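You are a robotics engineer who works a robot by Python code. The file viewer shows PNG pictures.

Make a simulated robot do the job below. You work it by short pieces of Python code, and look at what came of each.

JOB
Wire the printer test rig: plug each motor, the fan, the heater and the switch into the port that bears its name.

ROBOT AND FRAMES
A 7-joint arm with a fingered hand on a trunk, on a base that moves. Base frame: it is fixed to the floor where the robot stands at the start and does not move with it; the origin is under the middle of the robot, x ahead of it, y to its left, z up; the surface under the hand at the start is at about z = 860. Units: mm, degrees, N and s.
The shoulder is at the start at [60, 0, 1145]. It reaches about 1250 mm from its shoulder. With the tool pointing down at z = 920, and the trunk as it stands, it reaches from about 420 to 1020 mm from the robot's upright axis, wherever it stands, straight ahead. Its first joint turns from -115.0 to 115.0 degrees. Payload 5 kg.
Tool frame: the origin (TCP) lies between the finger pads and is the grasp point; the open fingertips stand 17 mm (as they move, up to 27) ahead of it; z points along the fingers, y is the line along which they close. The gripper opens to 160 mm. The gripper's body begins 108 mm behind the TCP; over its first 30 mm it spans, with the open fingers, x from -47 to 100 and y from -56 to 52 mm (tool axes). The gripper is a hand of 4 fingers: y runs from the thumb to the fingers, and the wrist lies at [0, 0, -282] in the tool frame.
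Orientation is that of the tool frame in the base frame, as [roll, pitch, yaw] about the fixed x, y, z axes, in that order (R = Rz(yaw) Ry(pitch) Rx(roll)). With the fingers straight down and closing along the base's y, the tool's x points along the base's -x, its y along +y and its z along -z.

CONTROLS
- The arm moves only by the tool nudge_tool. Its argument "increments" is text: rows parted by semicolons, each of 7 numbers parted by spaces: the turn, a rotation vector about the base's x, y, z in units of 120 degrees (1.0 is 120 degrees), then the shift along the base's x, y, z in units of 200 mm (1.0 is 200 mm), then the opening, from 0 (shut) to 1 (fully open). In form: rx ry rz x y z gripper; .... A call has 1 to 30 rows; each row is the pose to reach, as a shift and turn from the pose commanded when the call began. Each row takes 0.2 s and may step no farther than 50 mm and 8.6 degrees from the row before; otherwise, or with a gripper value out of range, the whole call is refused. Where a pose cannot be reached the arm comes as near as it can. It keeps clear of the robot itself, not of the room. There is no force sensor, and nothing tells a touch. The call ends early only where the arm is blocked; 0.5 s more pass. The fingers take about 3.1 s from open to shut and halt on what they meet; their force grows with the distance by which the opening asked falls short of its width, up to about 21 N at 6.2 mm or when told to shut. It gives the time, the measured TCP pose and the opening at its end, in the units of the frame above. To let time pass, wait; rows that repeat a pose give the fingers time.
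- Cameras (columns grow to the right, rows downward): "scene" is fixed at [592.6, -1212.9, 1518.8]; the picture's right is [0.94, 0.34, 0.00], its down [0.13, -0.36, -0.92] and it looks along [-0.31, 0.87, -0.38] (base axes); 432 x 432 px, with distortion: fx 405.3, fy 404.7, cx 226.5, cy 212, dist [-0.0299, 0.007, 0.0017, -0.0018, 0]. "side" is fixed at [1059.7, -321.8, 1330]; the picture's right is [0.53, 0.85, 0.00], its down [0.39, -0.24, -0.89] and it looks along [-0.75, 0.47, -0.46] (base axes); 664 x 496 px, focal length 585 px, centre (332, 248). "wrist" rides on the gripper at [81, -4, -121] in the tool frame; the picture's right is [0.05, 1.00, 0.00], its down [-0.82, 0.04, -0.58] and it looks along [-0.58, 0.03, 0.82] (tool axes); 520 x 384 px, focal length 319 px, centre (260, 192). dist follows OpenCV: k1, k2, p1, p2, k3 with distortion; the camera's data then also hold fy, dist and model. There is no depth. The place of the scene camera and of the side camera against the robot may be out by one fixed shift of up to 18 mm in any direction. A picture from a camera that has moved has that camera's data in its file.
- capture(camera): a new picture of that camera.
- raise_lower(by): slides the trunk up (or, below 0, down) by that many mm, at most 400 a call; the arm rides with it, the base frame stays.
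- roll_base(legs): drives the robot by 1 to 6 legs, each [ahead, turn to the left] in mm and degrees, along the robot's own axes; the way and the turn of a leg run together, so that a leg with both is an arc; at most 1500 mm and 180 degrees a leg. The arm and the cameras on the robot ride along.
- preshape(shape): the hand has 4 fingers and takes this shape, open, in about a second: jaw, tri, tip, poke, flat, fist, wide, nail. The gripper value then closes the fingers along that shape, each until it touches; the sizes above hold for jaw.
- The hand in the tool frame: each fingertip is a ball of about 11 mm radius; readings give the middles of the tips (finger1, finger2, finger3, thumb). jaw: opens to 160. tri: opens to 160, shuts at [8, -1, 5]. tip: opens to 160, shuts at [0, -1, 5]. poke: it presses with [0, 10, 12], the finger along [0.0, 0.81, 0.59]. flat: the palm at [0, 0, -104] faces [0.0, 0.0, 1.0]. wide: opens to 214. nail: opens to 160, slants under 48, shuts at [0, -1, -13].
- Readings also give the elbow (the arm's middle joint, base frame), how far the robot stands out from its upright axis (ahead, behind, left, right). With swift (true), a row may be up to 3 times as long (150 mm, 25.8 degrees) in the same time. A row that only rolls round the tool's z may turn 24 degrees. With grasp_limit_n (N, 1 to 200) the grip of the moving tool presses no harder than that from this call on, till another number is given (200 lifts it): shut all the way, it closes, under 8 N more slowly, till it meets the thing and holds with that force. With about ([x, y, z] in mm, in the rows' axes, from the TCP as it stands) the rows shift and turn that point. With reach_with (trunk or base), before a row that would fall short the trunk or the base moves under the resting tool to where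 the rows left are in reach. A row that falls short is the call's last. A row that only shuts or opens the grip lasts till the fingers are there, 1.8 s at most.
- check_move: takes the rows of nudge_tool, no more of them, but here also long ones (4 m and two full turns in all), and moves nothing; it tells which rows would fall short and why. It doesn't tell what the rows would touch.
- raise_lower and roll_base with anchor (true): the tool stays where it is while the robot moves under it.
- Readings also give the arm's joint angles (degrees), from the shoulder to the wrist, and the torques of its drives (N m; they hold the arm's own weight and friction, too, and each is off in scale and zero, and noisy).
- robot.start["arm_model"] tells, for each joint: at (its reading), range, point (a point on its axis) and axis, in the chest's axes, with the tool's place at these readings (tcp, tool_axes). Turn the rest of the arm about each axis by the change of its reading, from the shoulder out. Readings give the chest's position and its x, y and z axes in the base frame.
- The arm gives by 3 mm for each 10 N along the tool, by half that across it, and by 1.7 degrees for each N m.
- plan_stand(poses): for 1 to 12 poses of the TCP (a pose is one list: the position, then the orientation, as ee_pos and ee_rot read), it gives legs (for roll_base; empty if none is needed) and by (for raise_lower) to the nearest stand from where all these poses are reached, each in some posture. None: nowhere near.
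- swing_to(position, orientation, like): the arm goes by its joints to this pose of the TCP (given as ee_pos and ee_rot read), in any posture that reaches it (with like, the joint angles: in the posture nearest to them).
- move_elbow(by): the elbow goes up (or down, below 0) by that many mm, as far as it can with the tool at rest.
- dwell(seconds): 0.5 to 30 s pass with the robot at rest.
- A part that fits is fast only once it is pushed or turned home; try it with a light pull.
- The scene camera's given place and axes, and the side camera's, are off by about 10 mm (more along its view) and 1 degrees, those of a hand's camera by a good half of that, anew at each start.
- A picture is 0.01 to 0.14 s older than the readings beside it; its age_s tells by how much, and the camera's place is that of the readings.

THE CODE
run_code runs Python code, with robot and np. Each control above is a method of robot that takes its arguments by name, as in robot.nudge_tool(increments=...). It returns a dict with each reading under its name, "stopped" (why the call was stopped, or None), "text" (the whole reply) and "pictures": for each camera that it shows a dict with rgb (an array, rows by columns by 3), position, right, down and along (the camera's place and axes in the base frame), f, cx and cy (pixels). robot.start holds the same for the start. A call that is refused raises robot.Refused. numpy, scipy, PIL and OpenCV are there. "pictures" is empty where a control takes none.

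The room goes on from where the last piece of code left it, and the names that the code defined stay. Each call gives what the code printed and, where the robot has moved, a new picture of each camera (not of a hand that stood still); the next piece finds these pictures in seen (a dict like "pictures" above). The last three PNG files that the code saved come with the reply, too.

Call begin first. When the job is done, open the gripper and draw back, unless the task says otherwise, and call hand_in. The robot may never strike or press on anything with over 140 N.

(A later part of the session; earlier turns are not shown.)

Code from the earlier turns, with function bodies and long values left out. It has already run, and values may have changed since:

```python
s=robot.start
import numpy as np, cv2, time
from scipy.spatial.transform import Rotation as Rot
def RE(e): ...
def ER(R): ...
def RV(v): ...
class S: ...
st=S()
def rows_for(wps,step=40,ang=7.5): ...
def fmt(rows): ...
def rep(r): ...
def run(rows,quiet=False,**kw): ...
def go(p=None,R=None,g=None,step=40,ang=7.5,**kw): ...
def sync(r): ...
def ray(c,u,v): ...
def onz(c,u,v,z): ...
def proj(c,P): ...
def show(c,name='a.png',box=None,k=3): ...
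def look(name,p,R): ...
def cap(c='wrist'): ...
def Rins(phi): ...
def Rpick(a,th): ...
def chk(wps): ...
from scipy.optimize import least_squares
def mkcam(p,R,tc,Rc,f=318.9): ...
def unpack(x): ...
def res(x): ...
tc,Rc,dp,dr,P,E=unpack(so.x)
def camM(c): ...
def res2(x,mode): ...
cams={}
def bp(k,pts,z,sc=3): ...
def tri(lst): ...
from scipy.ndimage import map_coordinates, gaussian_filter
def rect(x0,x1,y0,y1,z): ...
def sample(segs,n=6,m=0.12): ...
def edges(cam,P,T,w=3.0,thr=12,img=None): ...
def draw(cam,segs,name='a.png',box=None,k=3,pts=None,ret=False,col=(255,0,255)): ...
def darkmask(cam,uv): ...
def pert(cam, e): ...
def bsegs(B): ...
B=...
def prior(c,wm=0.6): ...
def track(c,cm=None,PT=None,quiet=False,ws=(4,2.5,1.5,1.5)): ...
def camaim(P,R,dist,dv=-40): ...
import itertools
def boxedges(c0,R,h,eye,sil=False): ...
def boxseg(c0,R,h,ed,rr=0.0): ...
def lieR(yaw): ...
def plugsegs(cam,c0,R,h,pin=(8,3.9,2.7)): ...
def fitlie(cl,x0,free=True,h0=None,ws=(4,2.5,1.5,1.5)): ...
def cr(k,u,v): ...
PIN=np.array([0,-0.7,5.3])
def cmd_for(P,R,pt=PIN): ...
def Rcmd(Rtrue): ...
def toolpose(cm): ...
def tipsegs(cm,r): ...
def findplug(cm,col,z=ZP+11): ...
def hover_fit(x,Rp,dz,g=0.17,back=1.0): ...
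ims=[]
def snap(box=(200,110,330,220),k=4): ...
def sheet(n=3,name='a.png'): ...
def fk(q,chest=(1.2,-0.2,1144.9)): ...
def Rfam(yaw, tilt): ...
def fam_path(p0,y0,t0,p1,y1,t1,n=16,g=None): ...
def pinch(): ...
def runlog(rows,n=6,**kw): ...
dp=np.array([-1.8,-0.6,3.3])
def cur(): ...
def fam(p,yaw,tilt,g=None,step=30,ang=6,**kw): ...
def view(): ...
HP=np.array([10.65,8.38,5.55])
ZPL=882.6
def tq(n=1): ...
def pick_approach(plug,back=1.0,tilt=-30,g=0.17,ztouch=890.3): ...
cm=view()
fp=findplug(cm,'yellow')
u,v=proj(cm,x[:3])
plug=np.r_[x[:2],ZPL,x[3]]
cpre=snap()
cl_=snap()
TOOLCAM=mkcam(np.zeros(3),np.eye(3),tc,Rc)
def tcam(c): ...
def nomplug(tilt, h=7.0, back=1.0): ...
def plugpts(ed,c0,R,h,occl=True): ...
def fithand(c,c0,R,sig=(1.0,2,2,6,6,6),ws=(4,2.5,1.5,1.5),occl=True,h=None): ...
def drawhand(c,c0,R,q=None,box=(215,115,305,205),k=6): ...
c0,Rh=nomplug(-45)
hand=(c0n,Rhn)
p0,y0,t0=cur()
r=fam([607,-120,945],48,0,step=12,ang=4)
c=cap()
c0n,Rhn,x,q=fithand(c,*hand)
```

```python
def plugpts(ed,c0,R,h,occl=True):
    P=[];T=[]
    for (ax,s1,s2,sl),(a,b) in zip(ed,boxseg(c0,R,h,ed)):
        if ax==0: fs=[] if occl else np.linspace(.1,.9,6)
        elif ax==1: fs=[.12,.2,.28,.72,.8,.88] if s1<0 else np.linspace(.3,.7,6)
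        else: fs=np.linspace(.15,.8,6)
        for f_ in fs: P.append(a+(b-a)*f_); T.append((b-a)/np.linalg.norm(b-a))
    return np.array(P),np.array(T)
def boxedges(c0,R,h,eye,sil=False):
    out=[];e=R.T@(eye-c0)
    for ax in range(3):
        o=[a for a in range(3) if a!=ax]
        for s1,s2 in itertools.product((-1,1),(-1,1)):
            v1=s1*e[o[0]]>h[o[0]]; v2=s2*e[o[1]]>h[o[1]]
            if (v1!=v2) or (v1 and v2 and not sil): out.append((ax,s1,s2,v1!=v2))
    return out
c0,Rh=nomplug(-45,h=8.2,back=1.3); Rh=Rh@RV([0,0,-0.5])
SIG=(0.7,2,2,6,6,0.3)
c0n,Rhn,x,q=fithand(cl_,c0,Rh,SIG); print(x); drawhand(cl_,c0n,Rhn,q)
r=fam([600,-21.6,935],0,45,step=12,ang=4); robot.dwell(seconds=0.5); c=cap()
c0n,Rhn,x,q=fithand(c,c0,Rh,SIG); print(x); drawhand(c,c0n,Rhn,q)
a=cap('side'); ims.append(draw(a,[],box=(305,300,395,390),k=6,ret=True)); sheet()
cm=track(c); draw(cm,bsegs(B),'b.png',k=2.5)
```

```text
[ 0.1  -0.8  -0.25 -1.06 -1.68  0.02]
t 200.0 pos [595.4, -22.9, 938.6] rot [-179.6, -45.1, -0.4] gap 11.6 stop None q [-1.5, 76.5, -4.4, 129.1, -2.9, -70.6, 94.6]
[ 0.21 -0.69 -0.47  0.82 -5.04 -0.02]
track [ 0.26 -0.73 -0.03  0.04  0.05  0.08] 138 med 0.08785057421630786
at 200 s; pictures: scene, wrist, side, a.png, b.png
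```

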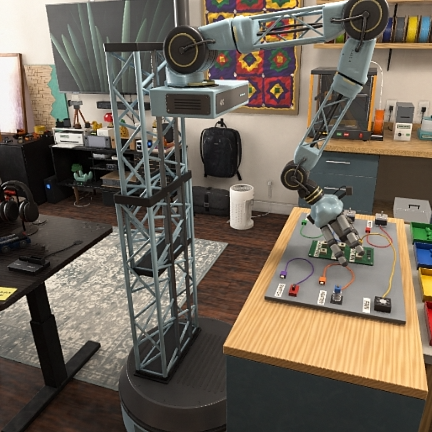

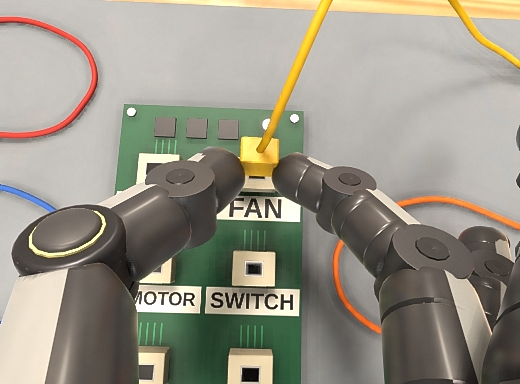

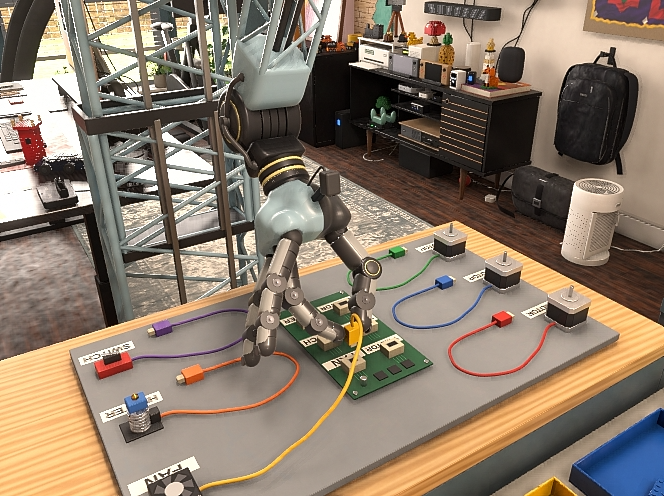

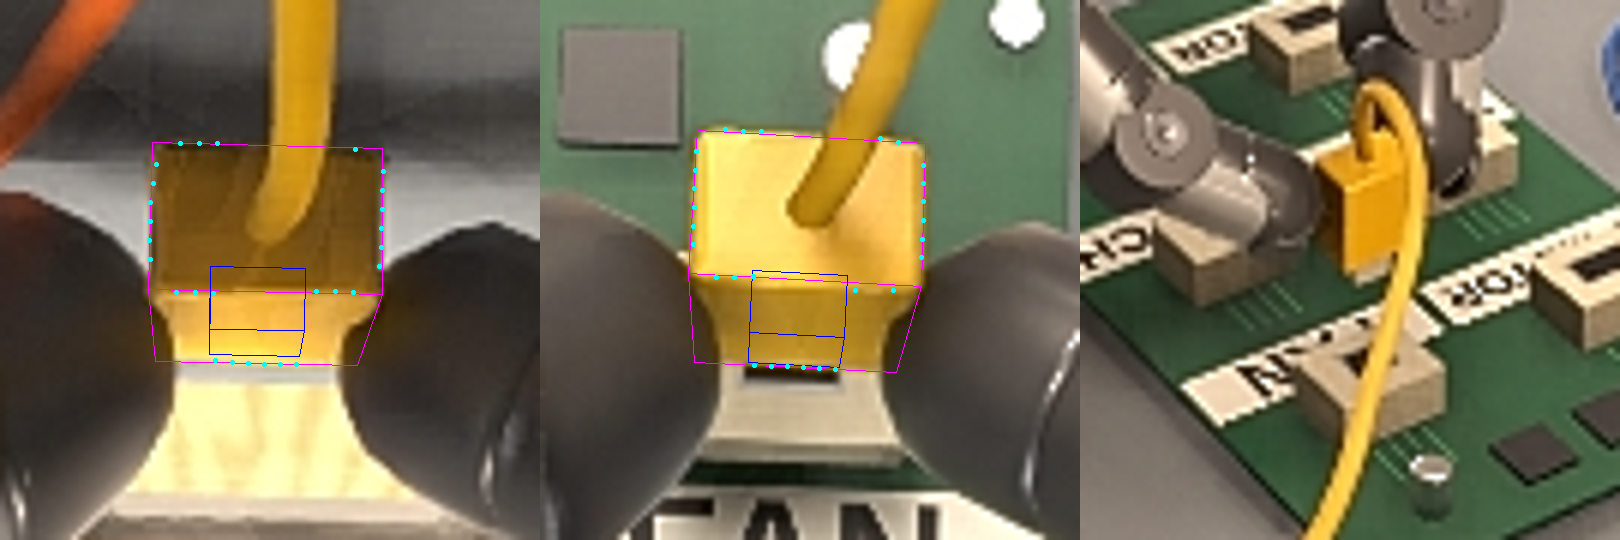

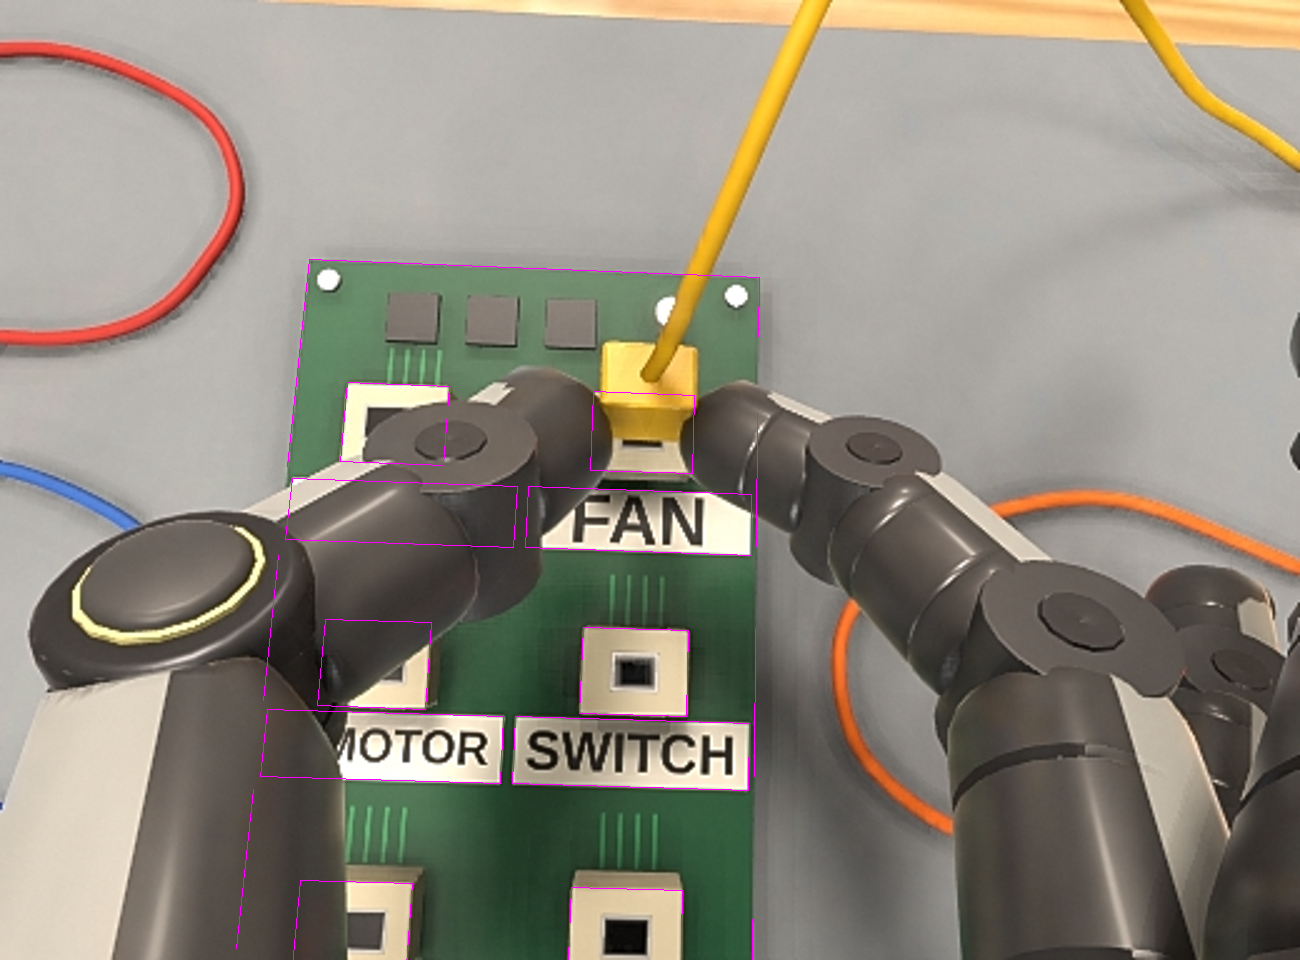

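```python
sc0=dict(s['pictures']['side']); 
pts=dict(H=(771,349),Z=(881,310),S=(837,412),X=(950,369),F=(910,481),Y=(1026,433))
PORT={n:np.array([B[0]+B[1]*i,B[2]+sg*B[3],B[4]]) for n,i,sg in (('H',0,-1),('Z',0,1),('S',1,-1),('X',1,1),('F',2,-1),('Y',2,1))}
def pert2(cam,e):
    c=dict(cam); Rr=RV(e[3:]); c['position']=cam['position']+e[:3]
    for a in ('right','down','along'): c[a]=Rr@cam[a]
    return c
extra=[(np.array([520.15,-188.3,888.1]),(426,513)),(np.array([376.8,4.6,877]),None)]
def ff(e):
    cm=pert2(sc0,e); r=[(proj(cm,PORT[n])-(np.array(uv)/3+[50,200]))/0.4 for n,uv in pts.items()]
    r.append((proj(cm,extra[0][0])-(np.array(extra[0][1])/3+[50,200]))/1.0)
    return np.r_[np.concatenate(r),e[:3]/15,e[3:]/1.0]
e=least_squares(ff,np.zeros(6)).x; print(e,ff(e)[:14]*0.4)
segs=[sg for sg in bsegs(B)]
for n,P in PORT.items():
    x_,y_=P[0]+B[6],P[1]-B[7]
    for (xx_,yy_) in ((x_,y_),(x_,P[1]+B[7]),(P[0]-B[6],y_)): segs.append((np.array([xx_,yy_,B[4]]),np.array([xx_,yy_,B[5]])))
PS,TS=sample(segs,5,.2)
for w in (1.5,1.0,1.0):
    q,n,ok=edges(pert2(sc0,e),PS,TS,w,thr=30)
    so=least_squares(lambda x: np.r_[((proj(pert2(sc0,x),PS)-q)*n).sum(1)[ok]/0.25,x[:3]/15,x[3:]],e,loss='cauchy'); e=so.x
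print(e,np.median(abs(so.fun))*0.25,ok.sum())
SC=pert2(sc0,e)
def side():
    a=cap('side'); cm=dict(SC); cm['rgb']=a['rgb']; return cm
draw(SC,segs,'b.png',box=(265,280,445,410),k=8)
def world(cm,hand):
    p_,R_=toolpose(cm); return p_+R_@hand[0],R_@hand[1]
cm=track(c); cw,Rw=world(cm,(c0n,Rhn)); sd=side()
print(cw,Rw,cw+Rw[:,0]*19.3)
u,v=proj(sd,cw); draw(sd,plugsegs(sd,cw,Rw,HP,(8.6,3.95,2.7)),'a.png',box=(u-30,v-25,u+30,v+45),k=14)
```

```text
[  5.73 -14.13   1.8   -0.03  -0.02  -0.02] [ 0.18 -0.21 -0.01  0.23 -0.09 -0.38 -0.08 -0.03 -0.12 -0.07  0.13  0.26 -0.04  0.47]
[  6.11 -10.8    5.16  -0.66   0.07  -0.16] 0.11386962518468974 340
track [ 0.26 -0.73 -0.03  0.04  0.05  0.08] 138 med 0.08785057421630786
[608.42 -21.97 933.38] [[-0.09 -0.01 -1.  ]
 [ 0.01 -1.    0.01]
 [-1.   -0.01  0.09]] [606.73 -21.71 914.15]
at 200 s; pictures: b.png, a.png
```

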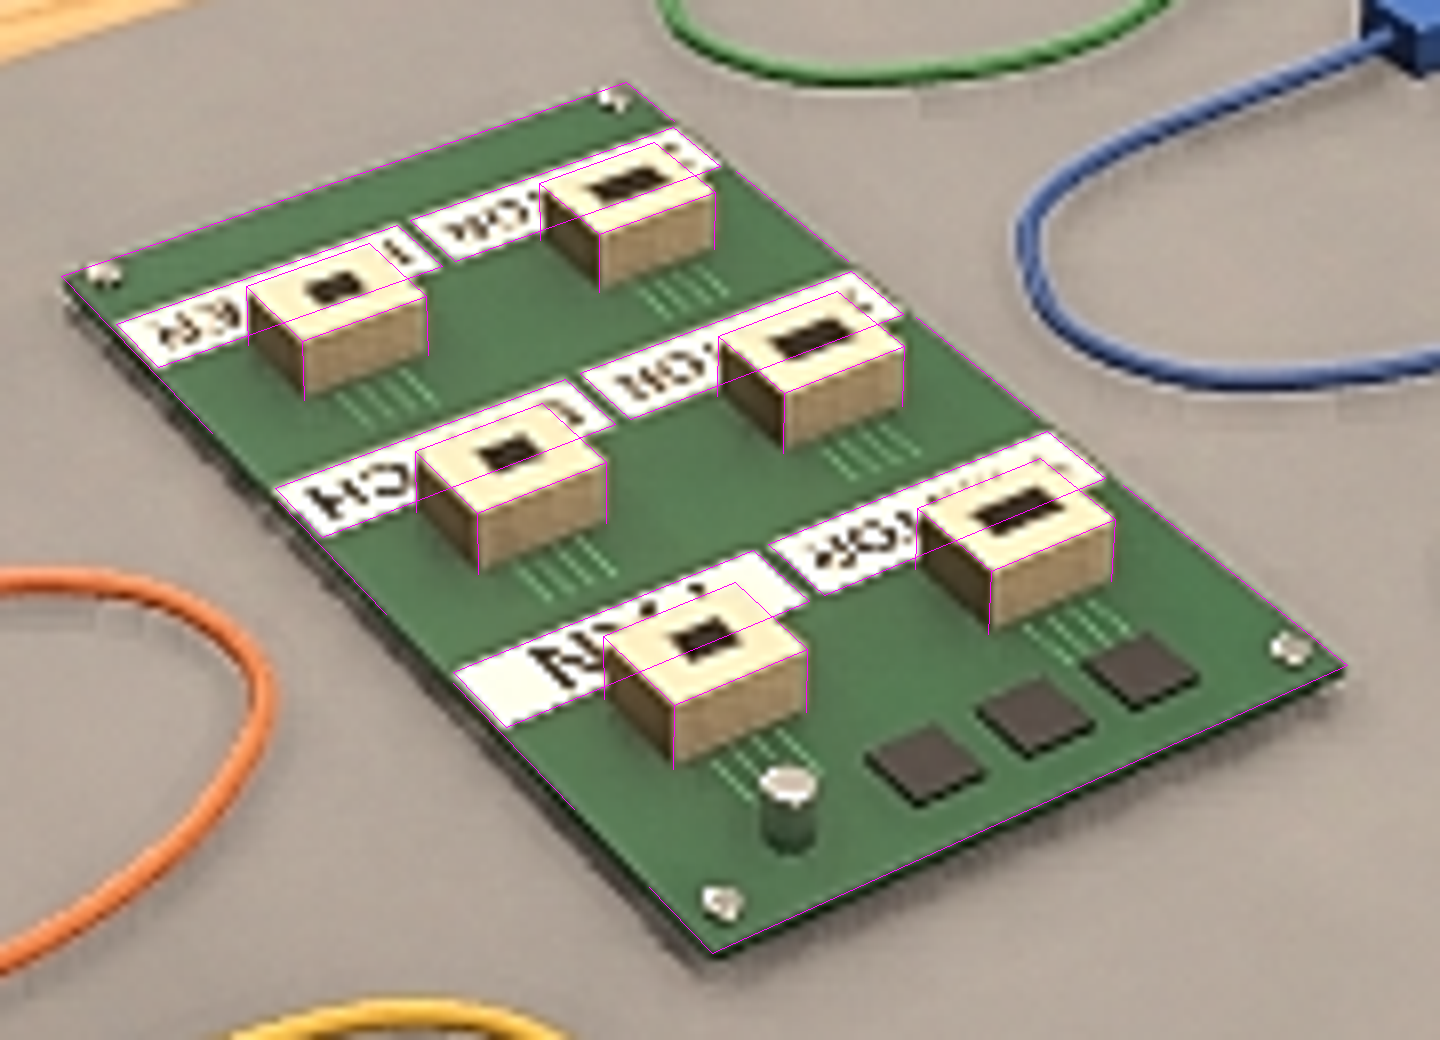

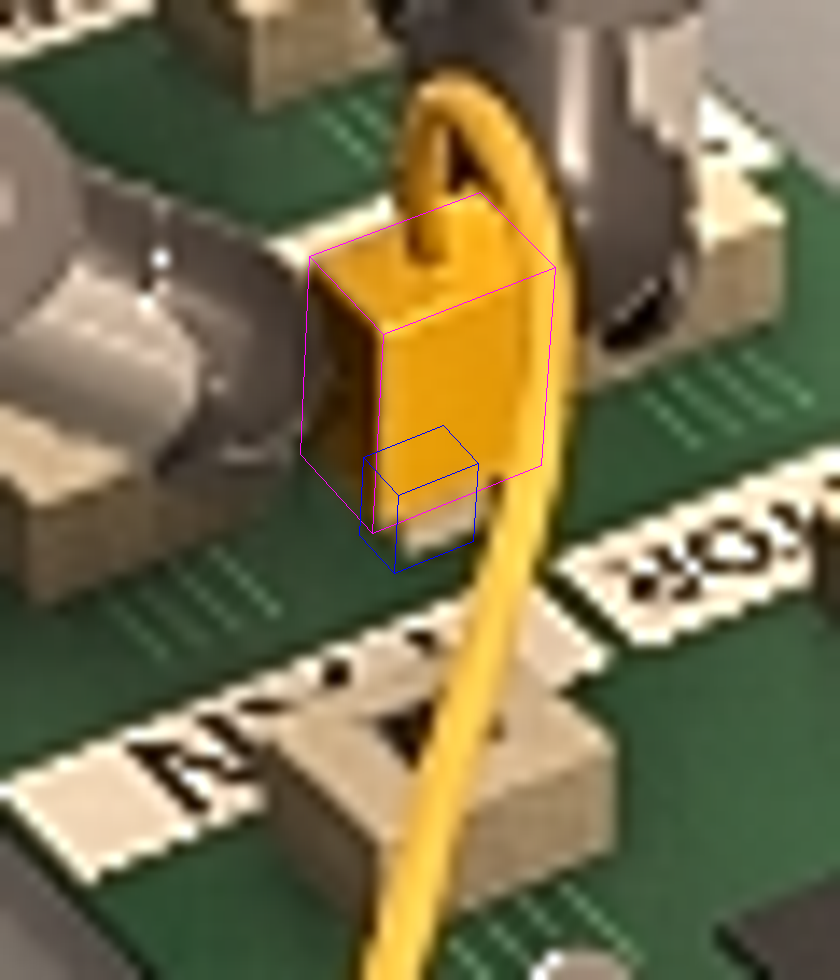

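```python
RDES=np.array([[0,0,-1.],[0,-1,0],[-1,0,0]])
LT=HP[0]+8.6
H=S(); H.ref=(c0,Rh); H.cur=(c0n,Rhn); H.pb=1.5
def handmask(cm,uv,c):
    return darkmask(cm,uv)
def measure(port,quiet=False,refit=True):
    robot.dwell(seconds=0.5); c=cap(); cm=track(c,quiet=True)
    if refit:
        # start at the last pose, priors on depth and yaw stay with the pick
        c0n,Rhn,x,q=fithand(c,*H.cur,(0.15,2,2,6,6,0.1),ws=(2.5,1.5,1.5)); H.cur=(c0n,Rhn); H.q=q
    c0n,Rhn=H.cur
    cw,Rw=world(cm,(c0n,Rhn@RV([0,H.pb,0]))); tip=cw+Rw[:,0]*LT
    er=Rot.from_matrix(Rw@RDES.T).as_rotvec(degrees=True)
    H.c,H.cm,H.cw,H.Rw=c,cm,cw,Rw
    inh=Rot.from_matrix(H.ref[1].T@Rhn).as_rotvec(degrees=True); d=H.ref[1].T@(c0n-H.ref[0]); p_,R_=toolpose(cm)
    if not quiet: print('tip',tip-PORT[port],'ang',er,'| inhand',d,inh,'| tool-cmd',p_-st.p-dp)
    return tip,er
def correct(port,tip,er,hz,gain=1.0,rot=True):
    Rr=RV(-er*gain) if rot else np.eye(3); tipc=tip
    tool=toolpose(H.cm)[0]; newtool=PORT[port]+[0,0,hz]+Rr@(tool-tip)
    return go(st.p+(newtool-tool)*gain,Rr@st.R,step=5,ang=2,quiet=True)
def both(name='a.png',pinw=3.95):
    sd=side(); u,v=proj(sd,H.cw)
    ims.append(draw(sd,plugsegs(sd,H.cw,H.Rw,HP,(8.6,pinw,2.7)),box=(int(u)-30,int(v)-25,int(u)+30,int(v)+35),k=10,ret=True))
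    ims.append(draw(H.cm,plugsegs(H.cm,H.cw,H.Rw,HP,(8.6,pinw,2.7))+[(a,b,(255,0,0)) for a,b in bsegs(B)],box=(210,120,310,220),k=6,ret=True))
tip,er=measure('F')
correct('F',tip,er,8); tip,er=measure('F')
for i in range(3):
    correct('F',tip,er,3,rot=i==0); tip,er=measure('F')
both(); sheet(2); print(st.last['joint torques'],st.last['fingertips'])
```

```text
tip [-2.56 -0.   18.38] ang [ 0.76  3.35 -0.96] | inhand [ 0.21 -0.7  -0.44] [ 0.99 -4.83 -0.01] | tool-cmd [-0.29 -1.   -0.2 ]
tip [1.34 0.05 8.6 ] ang [0.03 0.44 0.66] | inhand [ 0.23 -0.7  -0.52] [ 0.34 -5.29 -0.05] | tool-cmd [ 1.12 -0.97  0.41]
tip [-0.44  0.1   3.31] ang [-0.5  -0.52 -1.23] | inhand [ 0.22 -0.74 -0.48] [ 1.75 -4.47  0.02] | tool-cmd [ 0.57 -0.75  0.79]
tip [-0.56  0.06  3.26] ang [-0.41  0.01  0.11] | inhand [ 0.22 -0.74 -0.55] [ 0.4  -4.98 -0.04] | tool-cmd [ 0.12 -0.72  1.05]
tip [ 0.61 -0.5   3.27] ang [-0.43  0.49 -0.03] | inhand [ 0.21 -0.71 -0.47] [ 0.55 -5.41 -0.04] | tool-cmd [ 0.97 -1.18  1.33]
[0.54, -28.32, -0.54, 4.17, 0.24, -1.67, 0.21] [[30.6, 110.7, -3.9], [-0.4, 16.0, 5.6], [-30.2, 111.4, -3.7], [-0.7, -19.7, 4.4]]
at 206 s; pictures: scene, wrist, side, a.png
```

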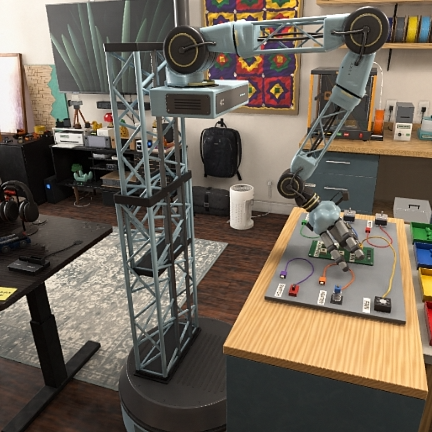

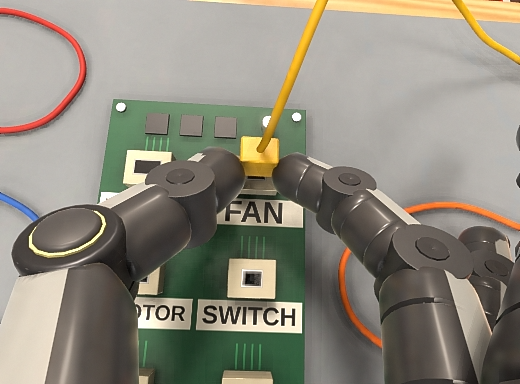

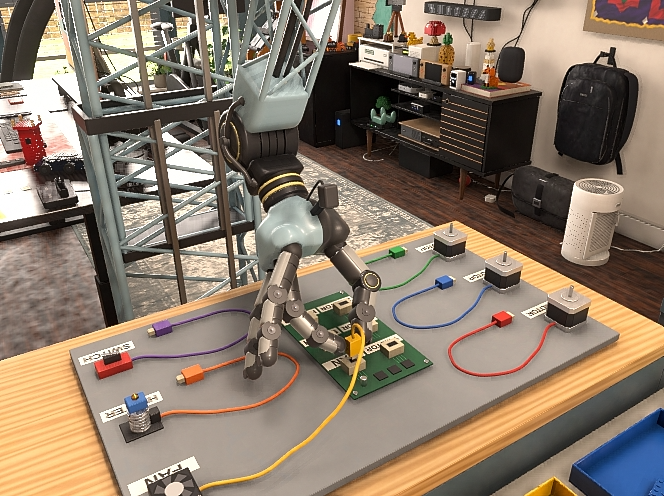

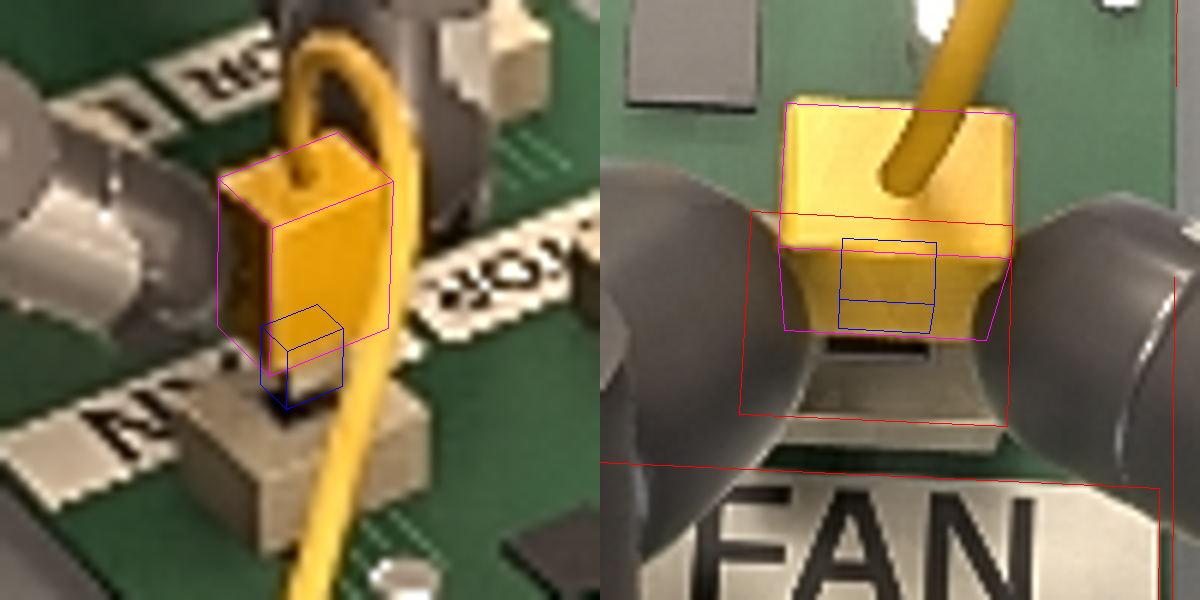

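```python
go(st.p+[-0.5,0.3,-1.5],quiet=True); tip,er=measure('F'); T0=tq(3)
def force():
    d=tq(2)-T0; return d[4:], d[5]/0.205
for k in range(6):
    dxy=-np.clip((tip-PORT['F'])[:2]*0.5,-.5,.5) if (tip-PORT['F'])[2]>0.3 else np.zeros(2)
    go(st.p+[*dxy,-1.2],quiet=True); tip,er=measure('F'); d,F=force(); print('   torque',d,'F~%.1f'%F,st.last['finger_gap'])
    if abs(F)>2.5: break
both(); sheet(2)
```

```text
tip [-0.62 -0.85  1.43] ang [-0.57 -0.28 -1.78] | inhand [ 0.19 -0.74 -0.37] [ 2.31 -4.74  0.05] | tool-cmd [ 0.1  -1.81  0.96]
tip [ 0.4  -0.5   0.29] ang [-0.49  0.01 -1.28] | inhand [ 0.18 -0.74 -0.48] [ 1.8  -5.05  0.02] | tool-cmd [ 0.78 -1.92  1.  ]
   torque [-0.06  0.05  0.07] F~0.2 11.6
tip [ 0.68  0.45 -0.94] ang [-0.38 -2.32 -0.29] | inhand [ 0.16 -0.63 -0.22] [ 0.8  -2.76  0.01] | tool-cmd [ 0.54 -0.9   0.93]
   torque [-0.02  0.05  0.04] F~0.3 11.7
tip [ 0.87  0.43 -2.09] ang [-0.32 -2.1  -1.52] | inhand [ 0.17 -0.63 -0.32] [ 2.02 -2.9   0.04] | tool-cmd [ 0.7  -0.93  1.  ]
   torque [0.14 0.08 0.03] F~0.4 0.2
tip [ 0.67  1.14 -3.38] ang [-0.35 -1.31 -2.08] | inhand [ 0.2  -1.53 -1.07] [ 2.6  -3.73  0.04] | tool-cmd [ 0.03 -1.12  0.91]
   torque [0.04 0.08 0.  ] F~0.4 0.2
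tip [ 0.96  1.06 -5.06] ang [-0.42 -1.17 -4.96] | inhand [ 0.21 -1.31 -1.18] [ 5.47 -3.86  0.13] | tool-cmd [ 0.26 -0.94  0.43]
   torque [0.02 0.03 0.03] F~0.2 0.2
tip [ 0.84  0.68 -5.71] ang [-0.54 -1.17 -7.57] | inhand [ 0.23 -0.93 -1.39] [ 8.09 -3.87  0.22] | tool-cmd [-0.07 -0.9   1.  ]
   torque [0.06 0.12 0.07] F~0.6 0.2
at 221 s; pictures: scene, wrist, side, a.png
```

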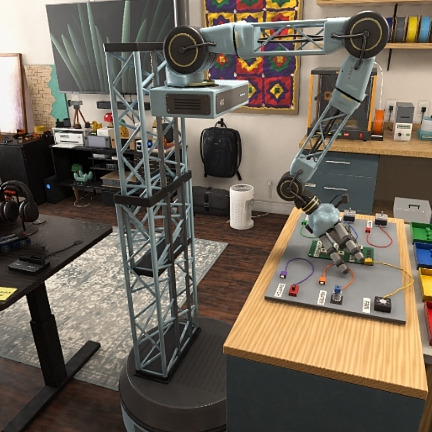

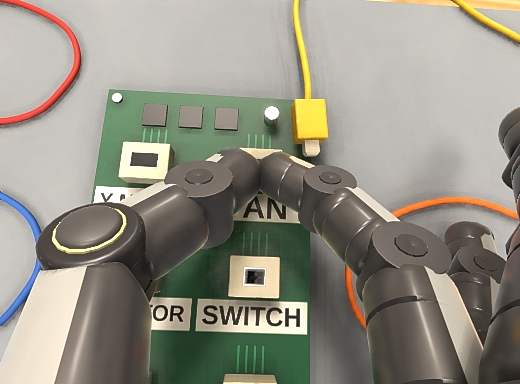

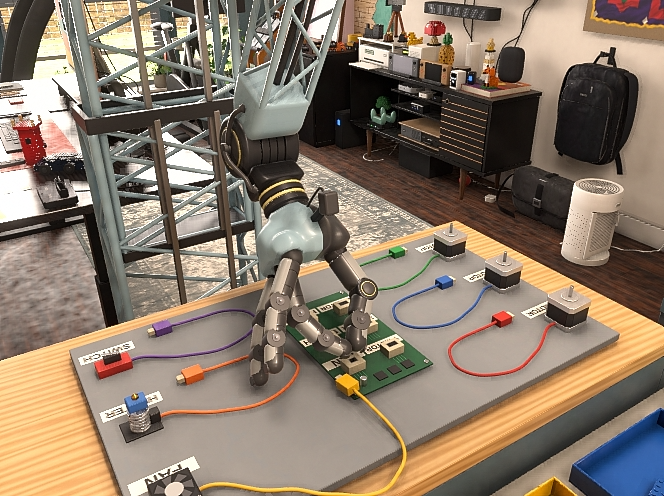

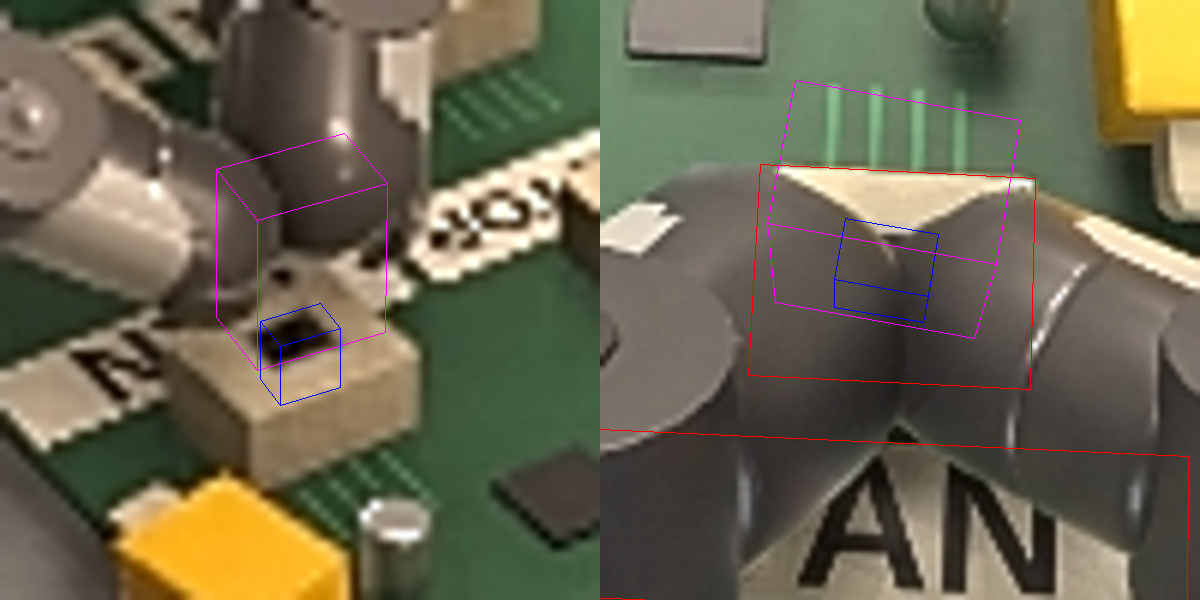

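```python
go(st.p+[0,0,30],g=0.3,grasp_limit_n=4,quiet=True)
def vtrack():
    robot.dwell(seconds=0.5); c=cap(); return track(c)
fam([640,-50,950],0,40); v1=vtrack()
fam([640,-48,945],0,10); v2=vtrack()
sd=side()
for cm,k,hw in ((v1,6,45),(v2,6,45),(sd,10,27)):
    u,v=proj(cm,[630,-50,888]).astype(int); ims.append(draw(cm,[],box=(u-hw,v-hw,u+hw,v+hw),k=k,ret=True)); print(u-hw,v-hw)
sheet()
```

```text
t 222.3 pos [638.7, -50.3, 956.0] rot [-179.8, -40.0, -0.1] gap 47.5 stop None q [1.1, 70.9, -5.6, 125.3, -7.3, -56.5, 95.3]
track [-0.64 -0.18  1.46  0.03 -0.01 -0.11] 131 med 0.11604896173985776
t 224.2 pos [639.4, -51.7, 950.5] rot [-179.9, -10.1, -0.2] gap 47.5 stop None q [4.8, 63.4, -0.9, 113.6, -14.1, -7.2, 99.3]
track [-0.77 -0.35  0.61  0.24 -0.05 -0.1 ] 224 med 0.1192136490477178
212 159
214 109
315 356
at 225 s; pictures: scene, wrist, side, a.png
```

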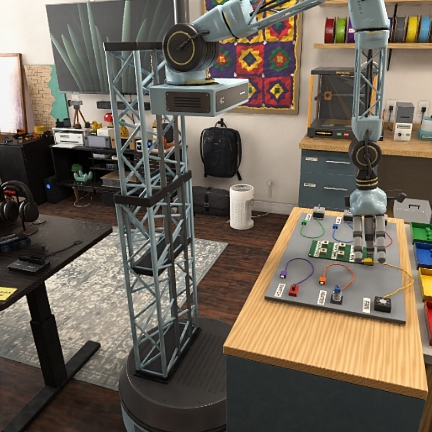

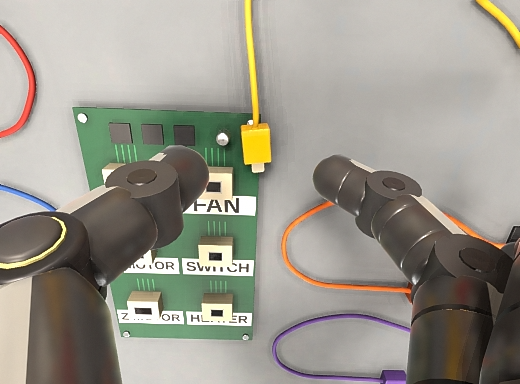

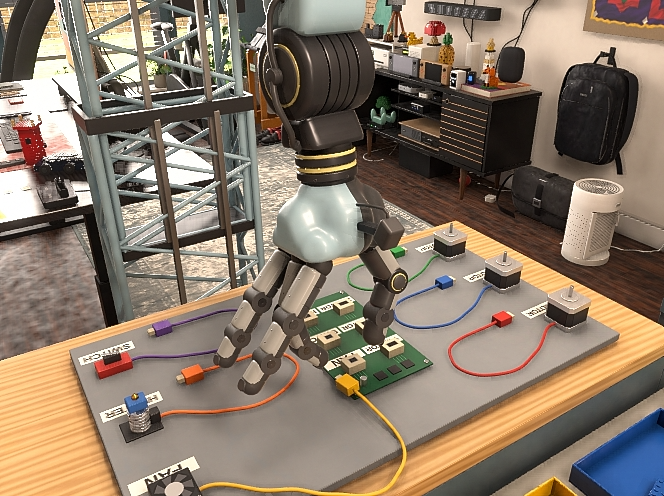

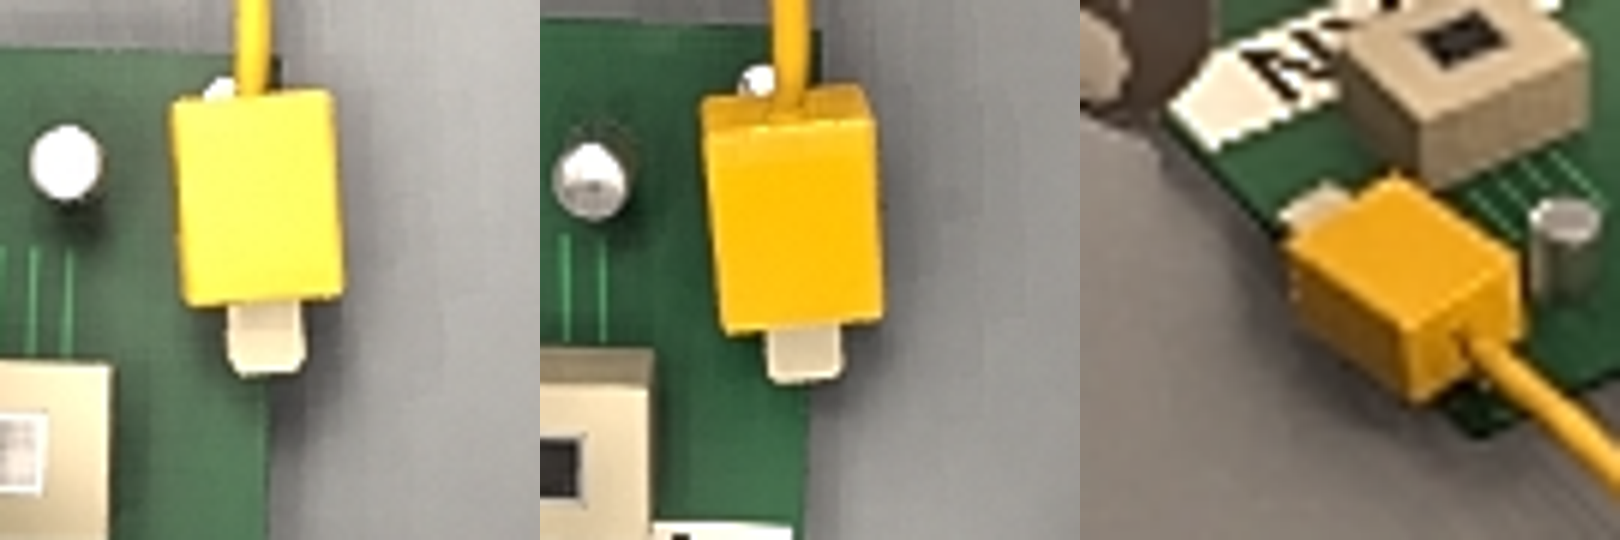

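```python
top=tri([(v1,212+257/6,159+198/6),(v2,214+(797-540)/6,109+228/6),(sd,315+(1403-1080)/10,356+255/10)]); print(top)
def colmask(cm,col):
    hsv=cv2.cvtColor(cm['rgb'],cv2.COLOR_RGB2HSV); h,s_,v=[hsv[...,i].astype(int) for i in range(3)]
    lo,hi=dict(orange=(6,17),yellow=(19,34),green=(50,75),blue=(100,118),purple=(125,148),red=(172,185))[col]
    return ((((h>=lo)&(h<=hi))|((h+180>=lo)&(h+180<=hi)))&(s_>120)&(v>60))
from scipy.ndimage import distance_transform_edt as edt
def sdist(cm,col):
    m=colmask(cm,col); return edt(~m)-edt(m)
D=[(cm,gaussian_filter(sdist(cm,'yellow'),0.7)) for cm in (v1,v2,sd)]
for X in (655,665,675,690,705):
    Y,Z=np.meshgrid(np.arange(-80,-30,.5),np.arange(877,900,.5)); P_=np.stack([np.full(Y.size,X),Y.ravel(),Z.ravel()],1)
    cost=sum(map_coordinates(d,(proj(cm,P_)-.5).T[::-1],order=1,mode='nearest') for cm,d in D); print(P_[cost.argmin()],cost.min())
```

```text
[637.27 -48.2  895.74]
[655.  -47.  899.5] -8.722404200226897
[665.  -46.5 894. ] -7.494258946089587
[675.  -45.5 892.5] -7.288928128987559
[690.  -43.5 889. ] -7.054280257837092
[705.  -41.5 885. ] -7.509335062559414
at 225 s; pictures: none, as the robot has not moved
```

```python
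fam([678,-45.5,925],0,0,g=0.13); r=robot.dwell(seconds=0.5); T0=tq(2)
fam([678,-45.5,894.0],0,0,step=8); print(tq(2)-T0); snap(box=(160,70,360,240),k=3)
r=go(g=0.0,grasp_limit_n=3); snap(box=(160,70,360,240),k=3)
fam([682,-72,895.0],-10,0,step=5); snap(box=(160,70,360,240),k=3)
fam([684,-102,895.0],-22,0,step=5); snap(box=(160,70,360,240),k=3)
sheet()
```

```text
t 225.5 pos [678.6, -49.4, 928.5] rot [-179.9, 0.5, -0.1] gap 31.3 stop None q [7.8, 67.7, 3.8, 99.4, -14.1, 13.9, 97.7]
t 228.5 pos [678.6, -48.1, 898.0] rot [-179.8, 0.4, -0.1] gap 19.7 stop None q [7.3, 71.0, 3.3, 97.2, -13.6, 12.5, 97.4]
[ 1.13 -0.44 -0.17  0.12  0.01 -0.03 -0.1 ]
t 230.8 pos [678.5, -48.1, 897.9] rot [-179.8, 0.4, -0.1] gap 0.2 stop None q [7.3, 71.0, 3.3, 97.3, -13.6, 12.5, 97.4]
t 232.8 pos [683.1, -72.9, 899.6] rot [-179.9, 0.1, -10.0] gap 0.2 stop None q [9.6, 71.4, 3.4, 96.5, -14.7, 12.6, 105.9]
t 234.7 pos [683.3, -102.7, 900.3] rot [-179.9, 0.1, -22.2] gap 0.2 stop None q [11.4, 71.4, 2.4, 95.7, -9.3, 13.3, 110.6]
at 235 s; pictures: scene, wrist, side, a.png
```

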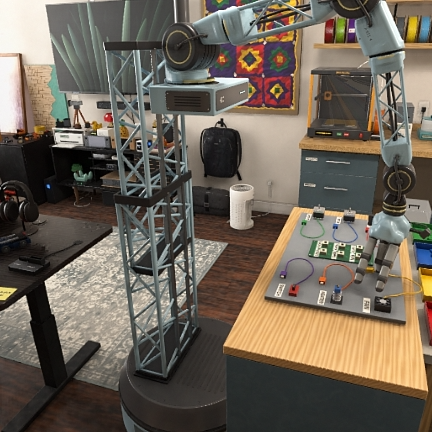

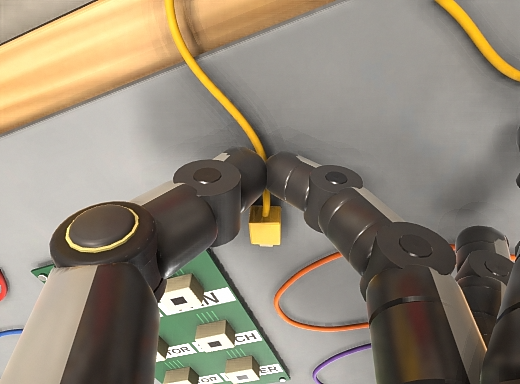

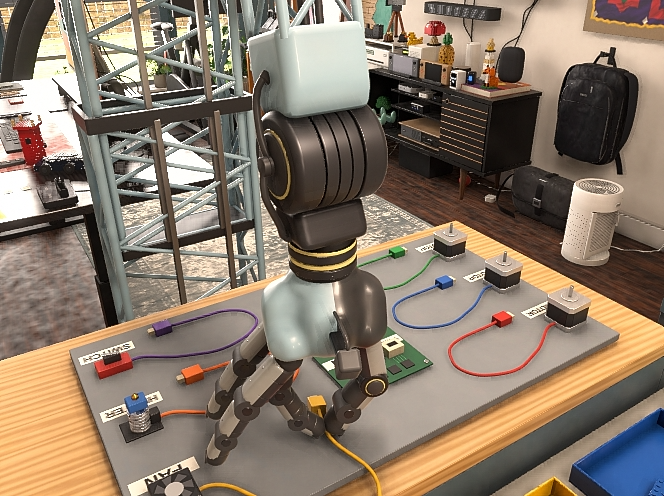

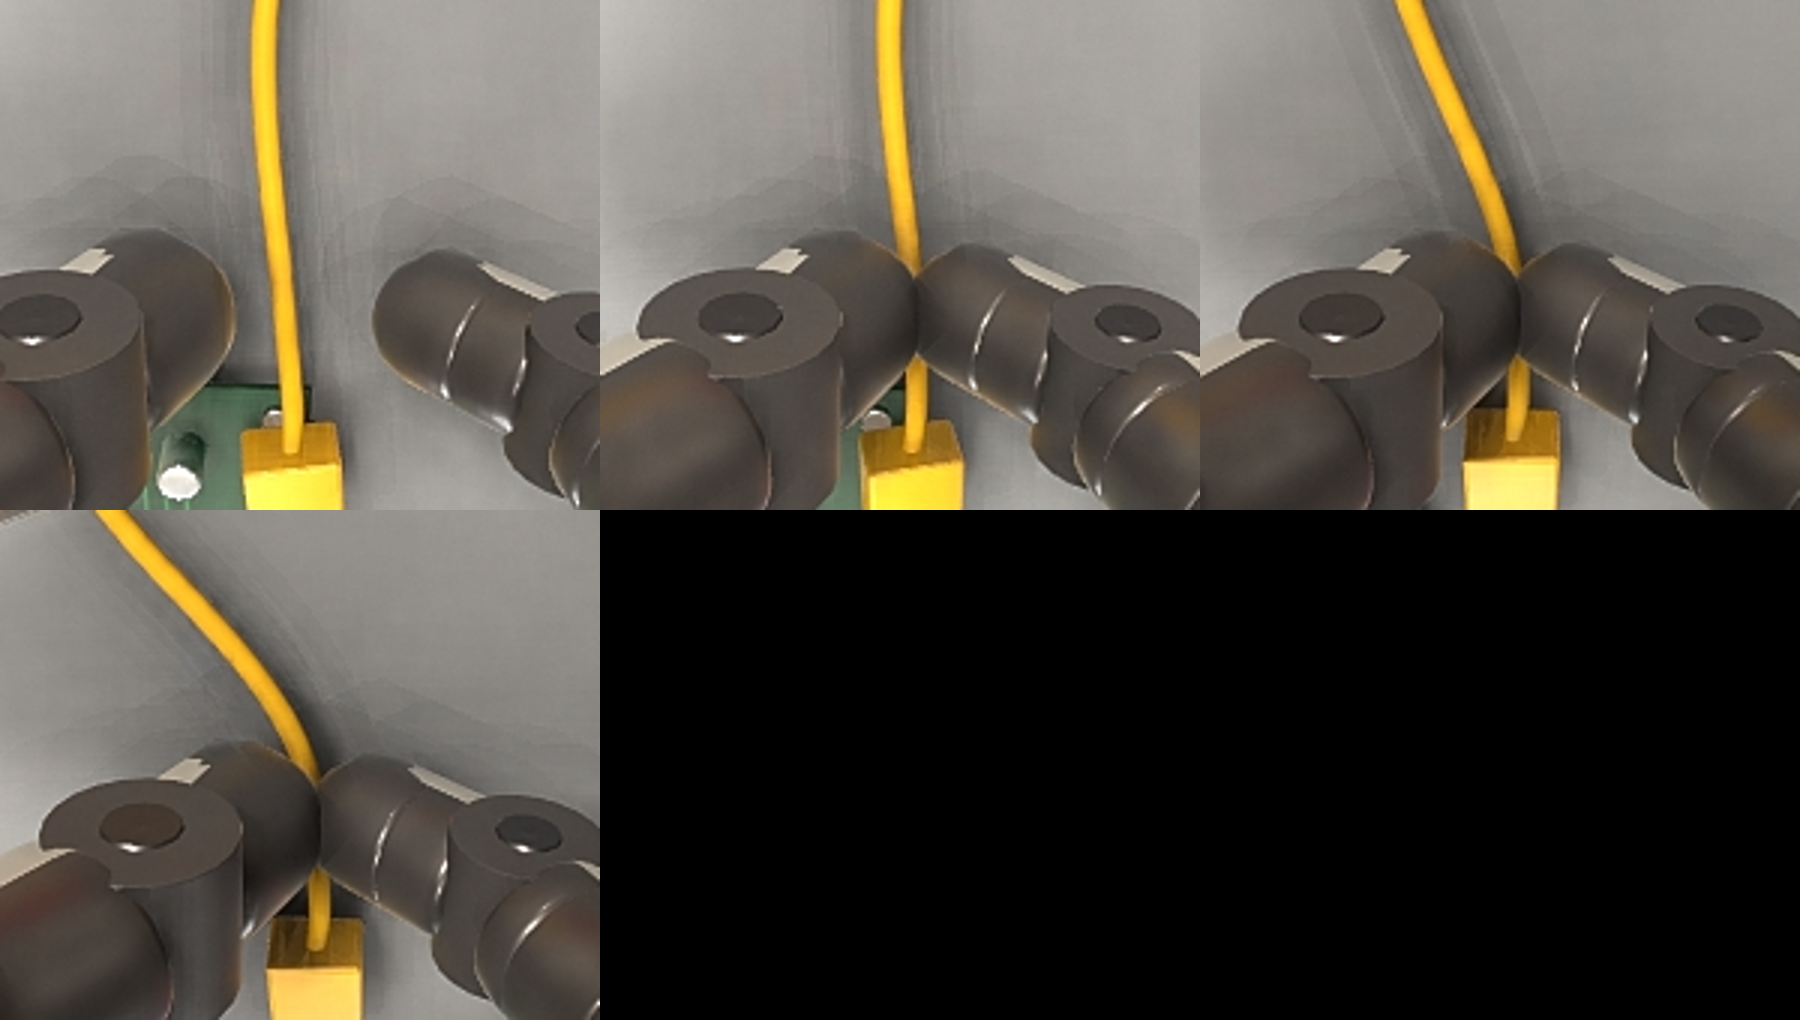

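```python
fam([684,-102,892.5],-22,0,step=5,quiet=True); snap(box=(160,70,360,290),k=3)
go(g=0.17,quiet=True); snap(box=(160,70,360,290),k=3)
fam([684,-102,930],-22,0,step=10,quiet=True)
fam([655,-90,940],-22,15,quiet=True); v1=vtrack(); fp=findplug(v1,'yellow'); print(fp)
ims.append(draw(v1,[],box=(160,70,360,290),k=3,ret=True)); sheet()
```

```text
track [-1.52 -0.19  1.77 -0.2  -0.03 -0.12] 197 med 0.1549385898368342
[(array([644.76, -94.76, 884.8 ]), np.int32(956))]
at 239 s; pictures: scene, wrist, side, a.png
```

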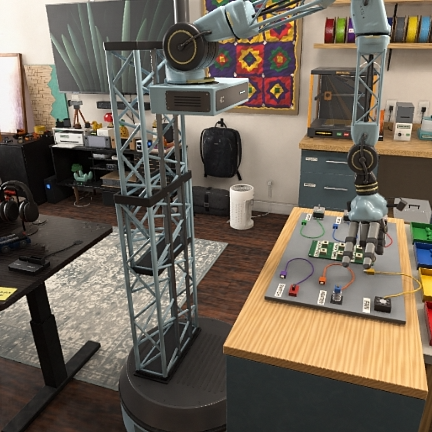

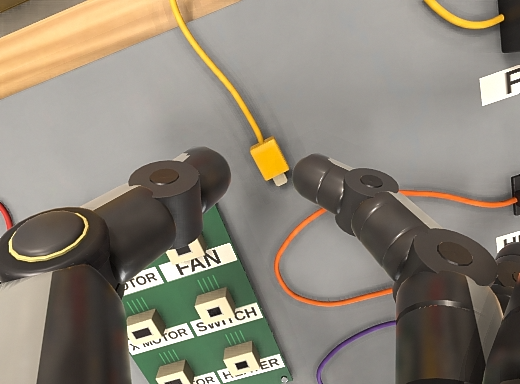

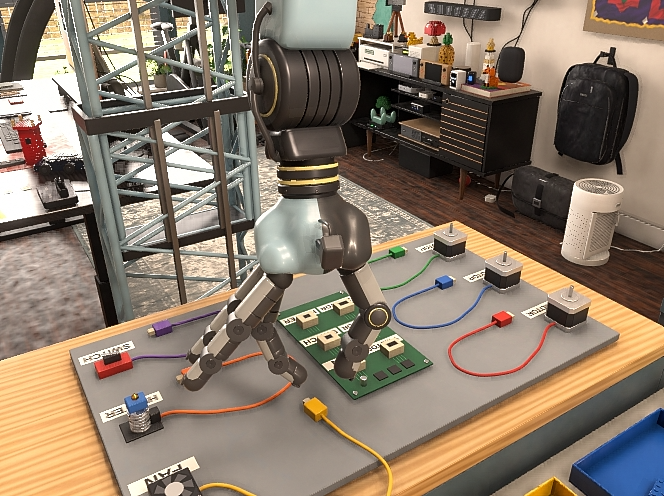

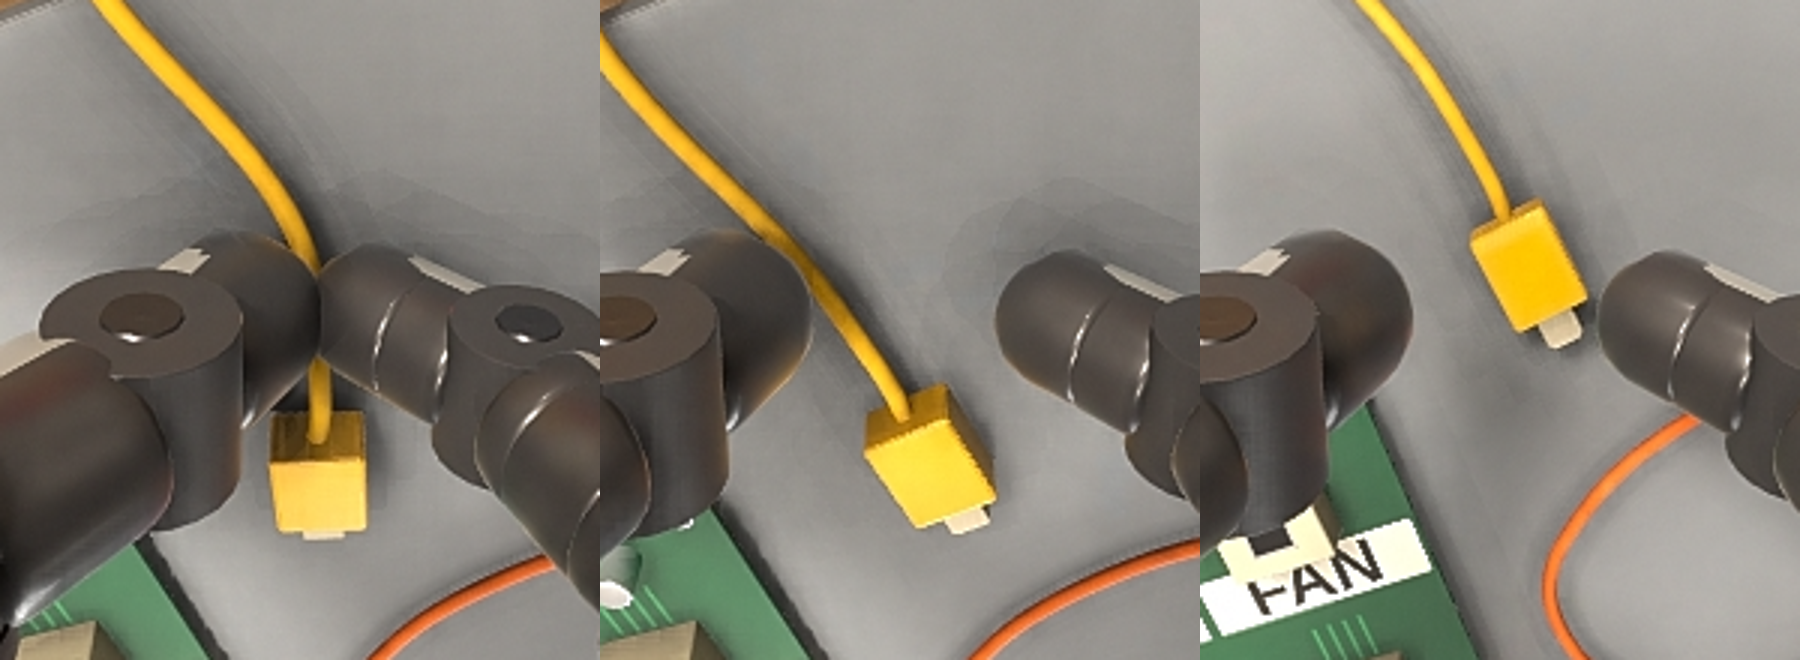

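```python
x=fitlie([v1],np.r_[644.8,-94.8,ZPL,-175,HP],free=False,ws=(5,3,2,1.5)); print(x); plug=np.r_[x[:2],ZPL,x[3]]
o4=cams['o4']
print('fan base',onz(o4,1008/2.5,588/2.5,877),onz(o4,997/2.5,668/2.5,877),'root',onz(o4,1078/2.5,590/2.5,884))
print('fan top',tri([(o4,1030/2.5,612/2.5),(cams['b5'],922/3,1066/3)]),tri([(o4,1094/2.5,671/2.5),(cams['b5'],971/3,1115/3)]))
print('cable',[onz(v1,u,v,880) for u,v in ((500,19),(470,24),(445,16),(426,0))])
for th in (38,45):
    R=Rfam(plug[3]+180,-th); p=np.r_[plug[:2],890.]-R@PIN
    print(th,p+R@[30,125,-15],p+R@[30,112,-5],p+R@[-30,125,-15])
print('cap',tri([(cams['b1'],640/3,872/3),(cams['b4'],375/3,183/3),(cams['b5'],1108/3,449/3)]),'screw',tri([(cams['b1'],574/3,56/3),(cams['b3'],605/3,325/3),(cams['b5'],360/3,353/3)]))
```

```text
[ 645.29  -94.84  882.53 -173.12   10.89    8.37    5.55   -0.      0.     -0.07]
fan base [ 659.32 -244.23  877.  ] [ 659.14 -271.37  877.  ] root [ 677.69 -241.86  884.  ]
fan top [ 656.92 -245.63  894.68] [ 678.23 -262.69  897.01]
cable [array([ 676.58, -242.31,  880.  ]), array([ 679.7 , -226.13,  880.  ]), array([ 688.45, -213.41,  880.  ]), array([ 699.81, -204.67,  880.  ])]
38 [ 696.21 -215.31  887.53] [ 688.55 -203.14  879.65] [ 649.27 -220.97  924.47]
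45 [ 695.65 -215.38  883.14] [ 687.07 -203.32  876.07] [ 653.53 -220.46  925.57]
cap [640.47 -27.55 893.01] screw [461.43 -44.59 885.25]
at 239 s; pictures: none, as the robot has not moved
```

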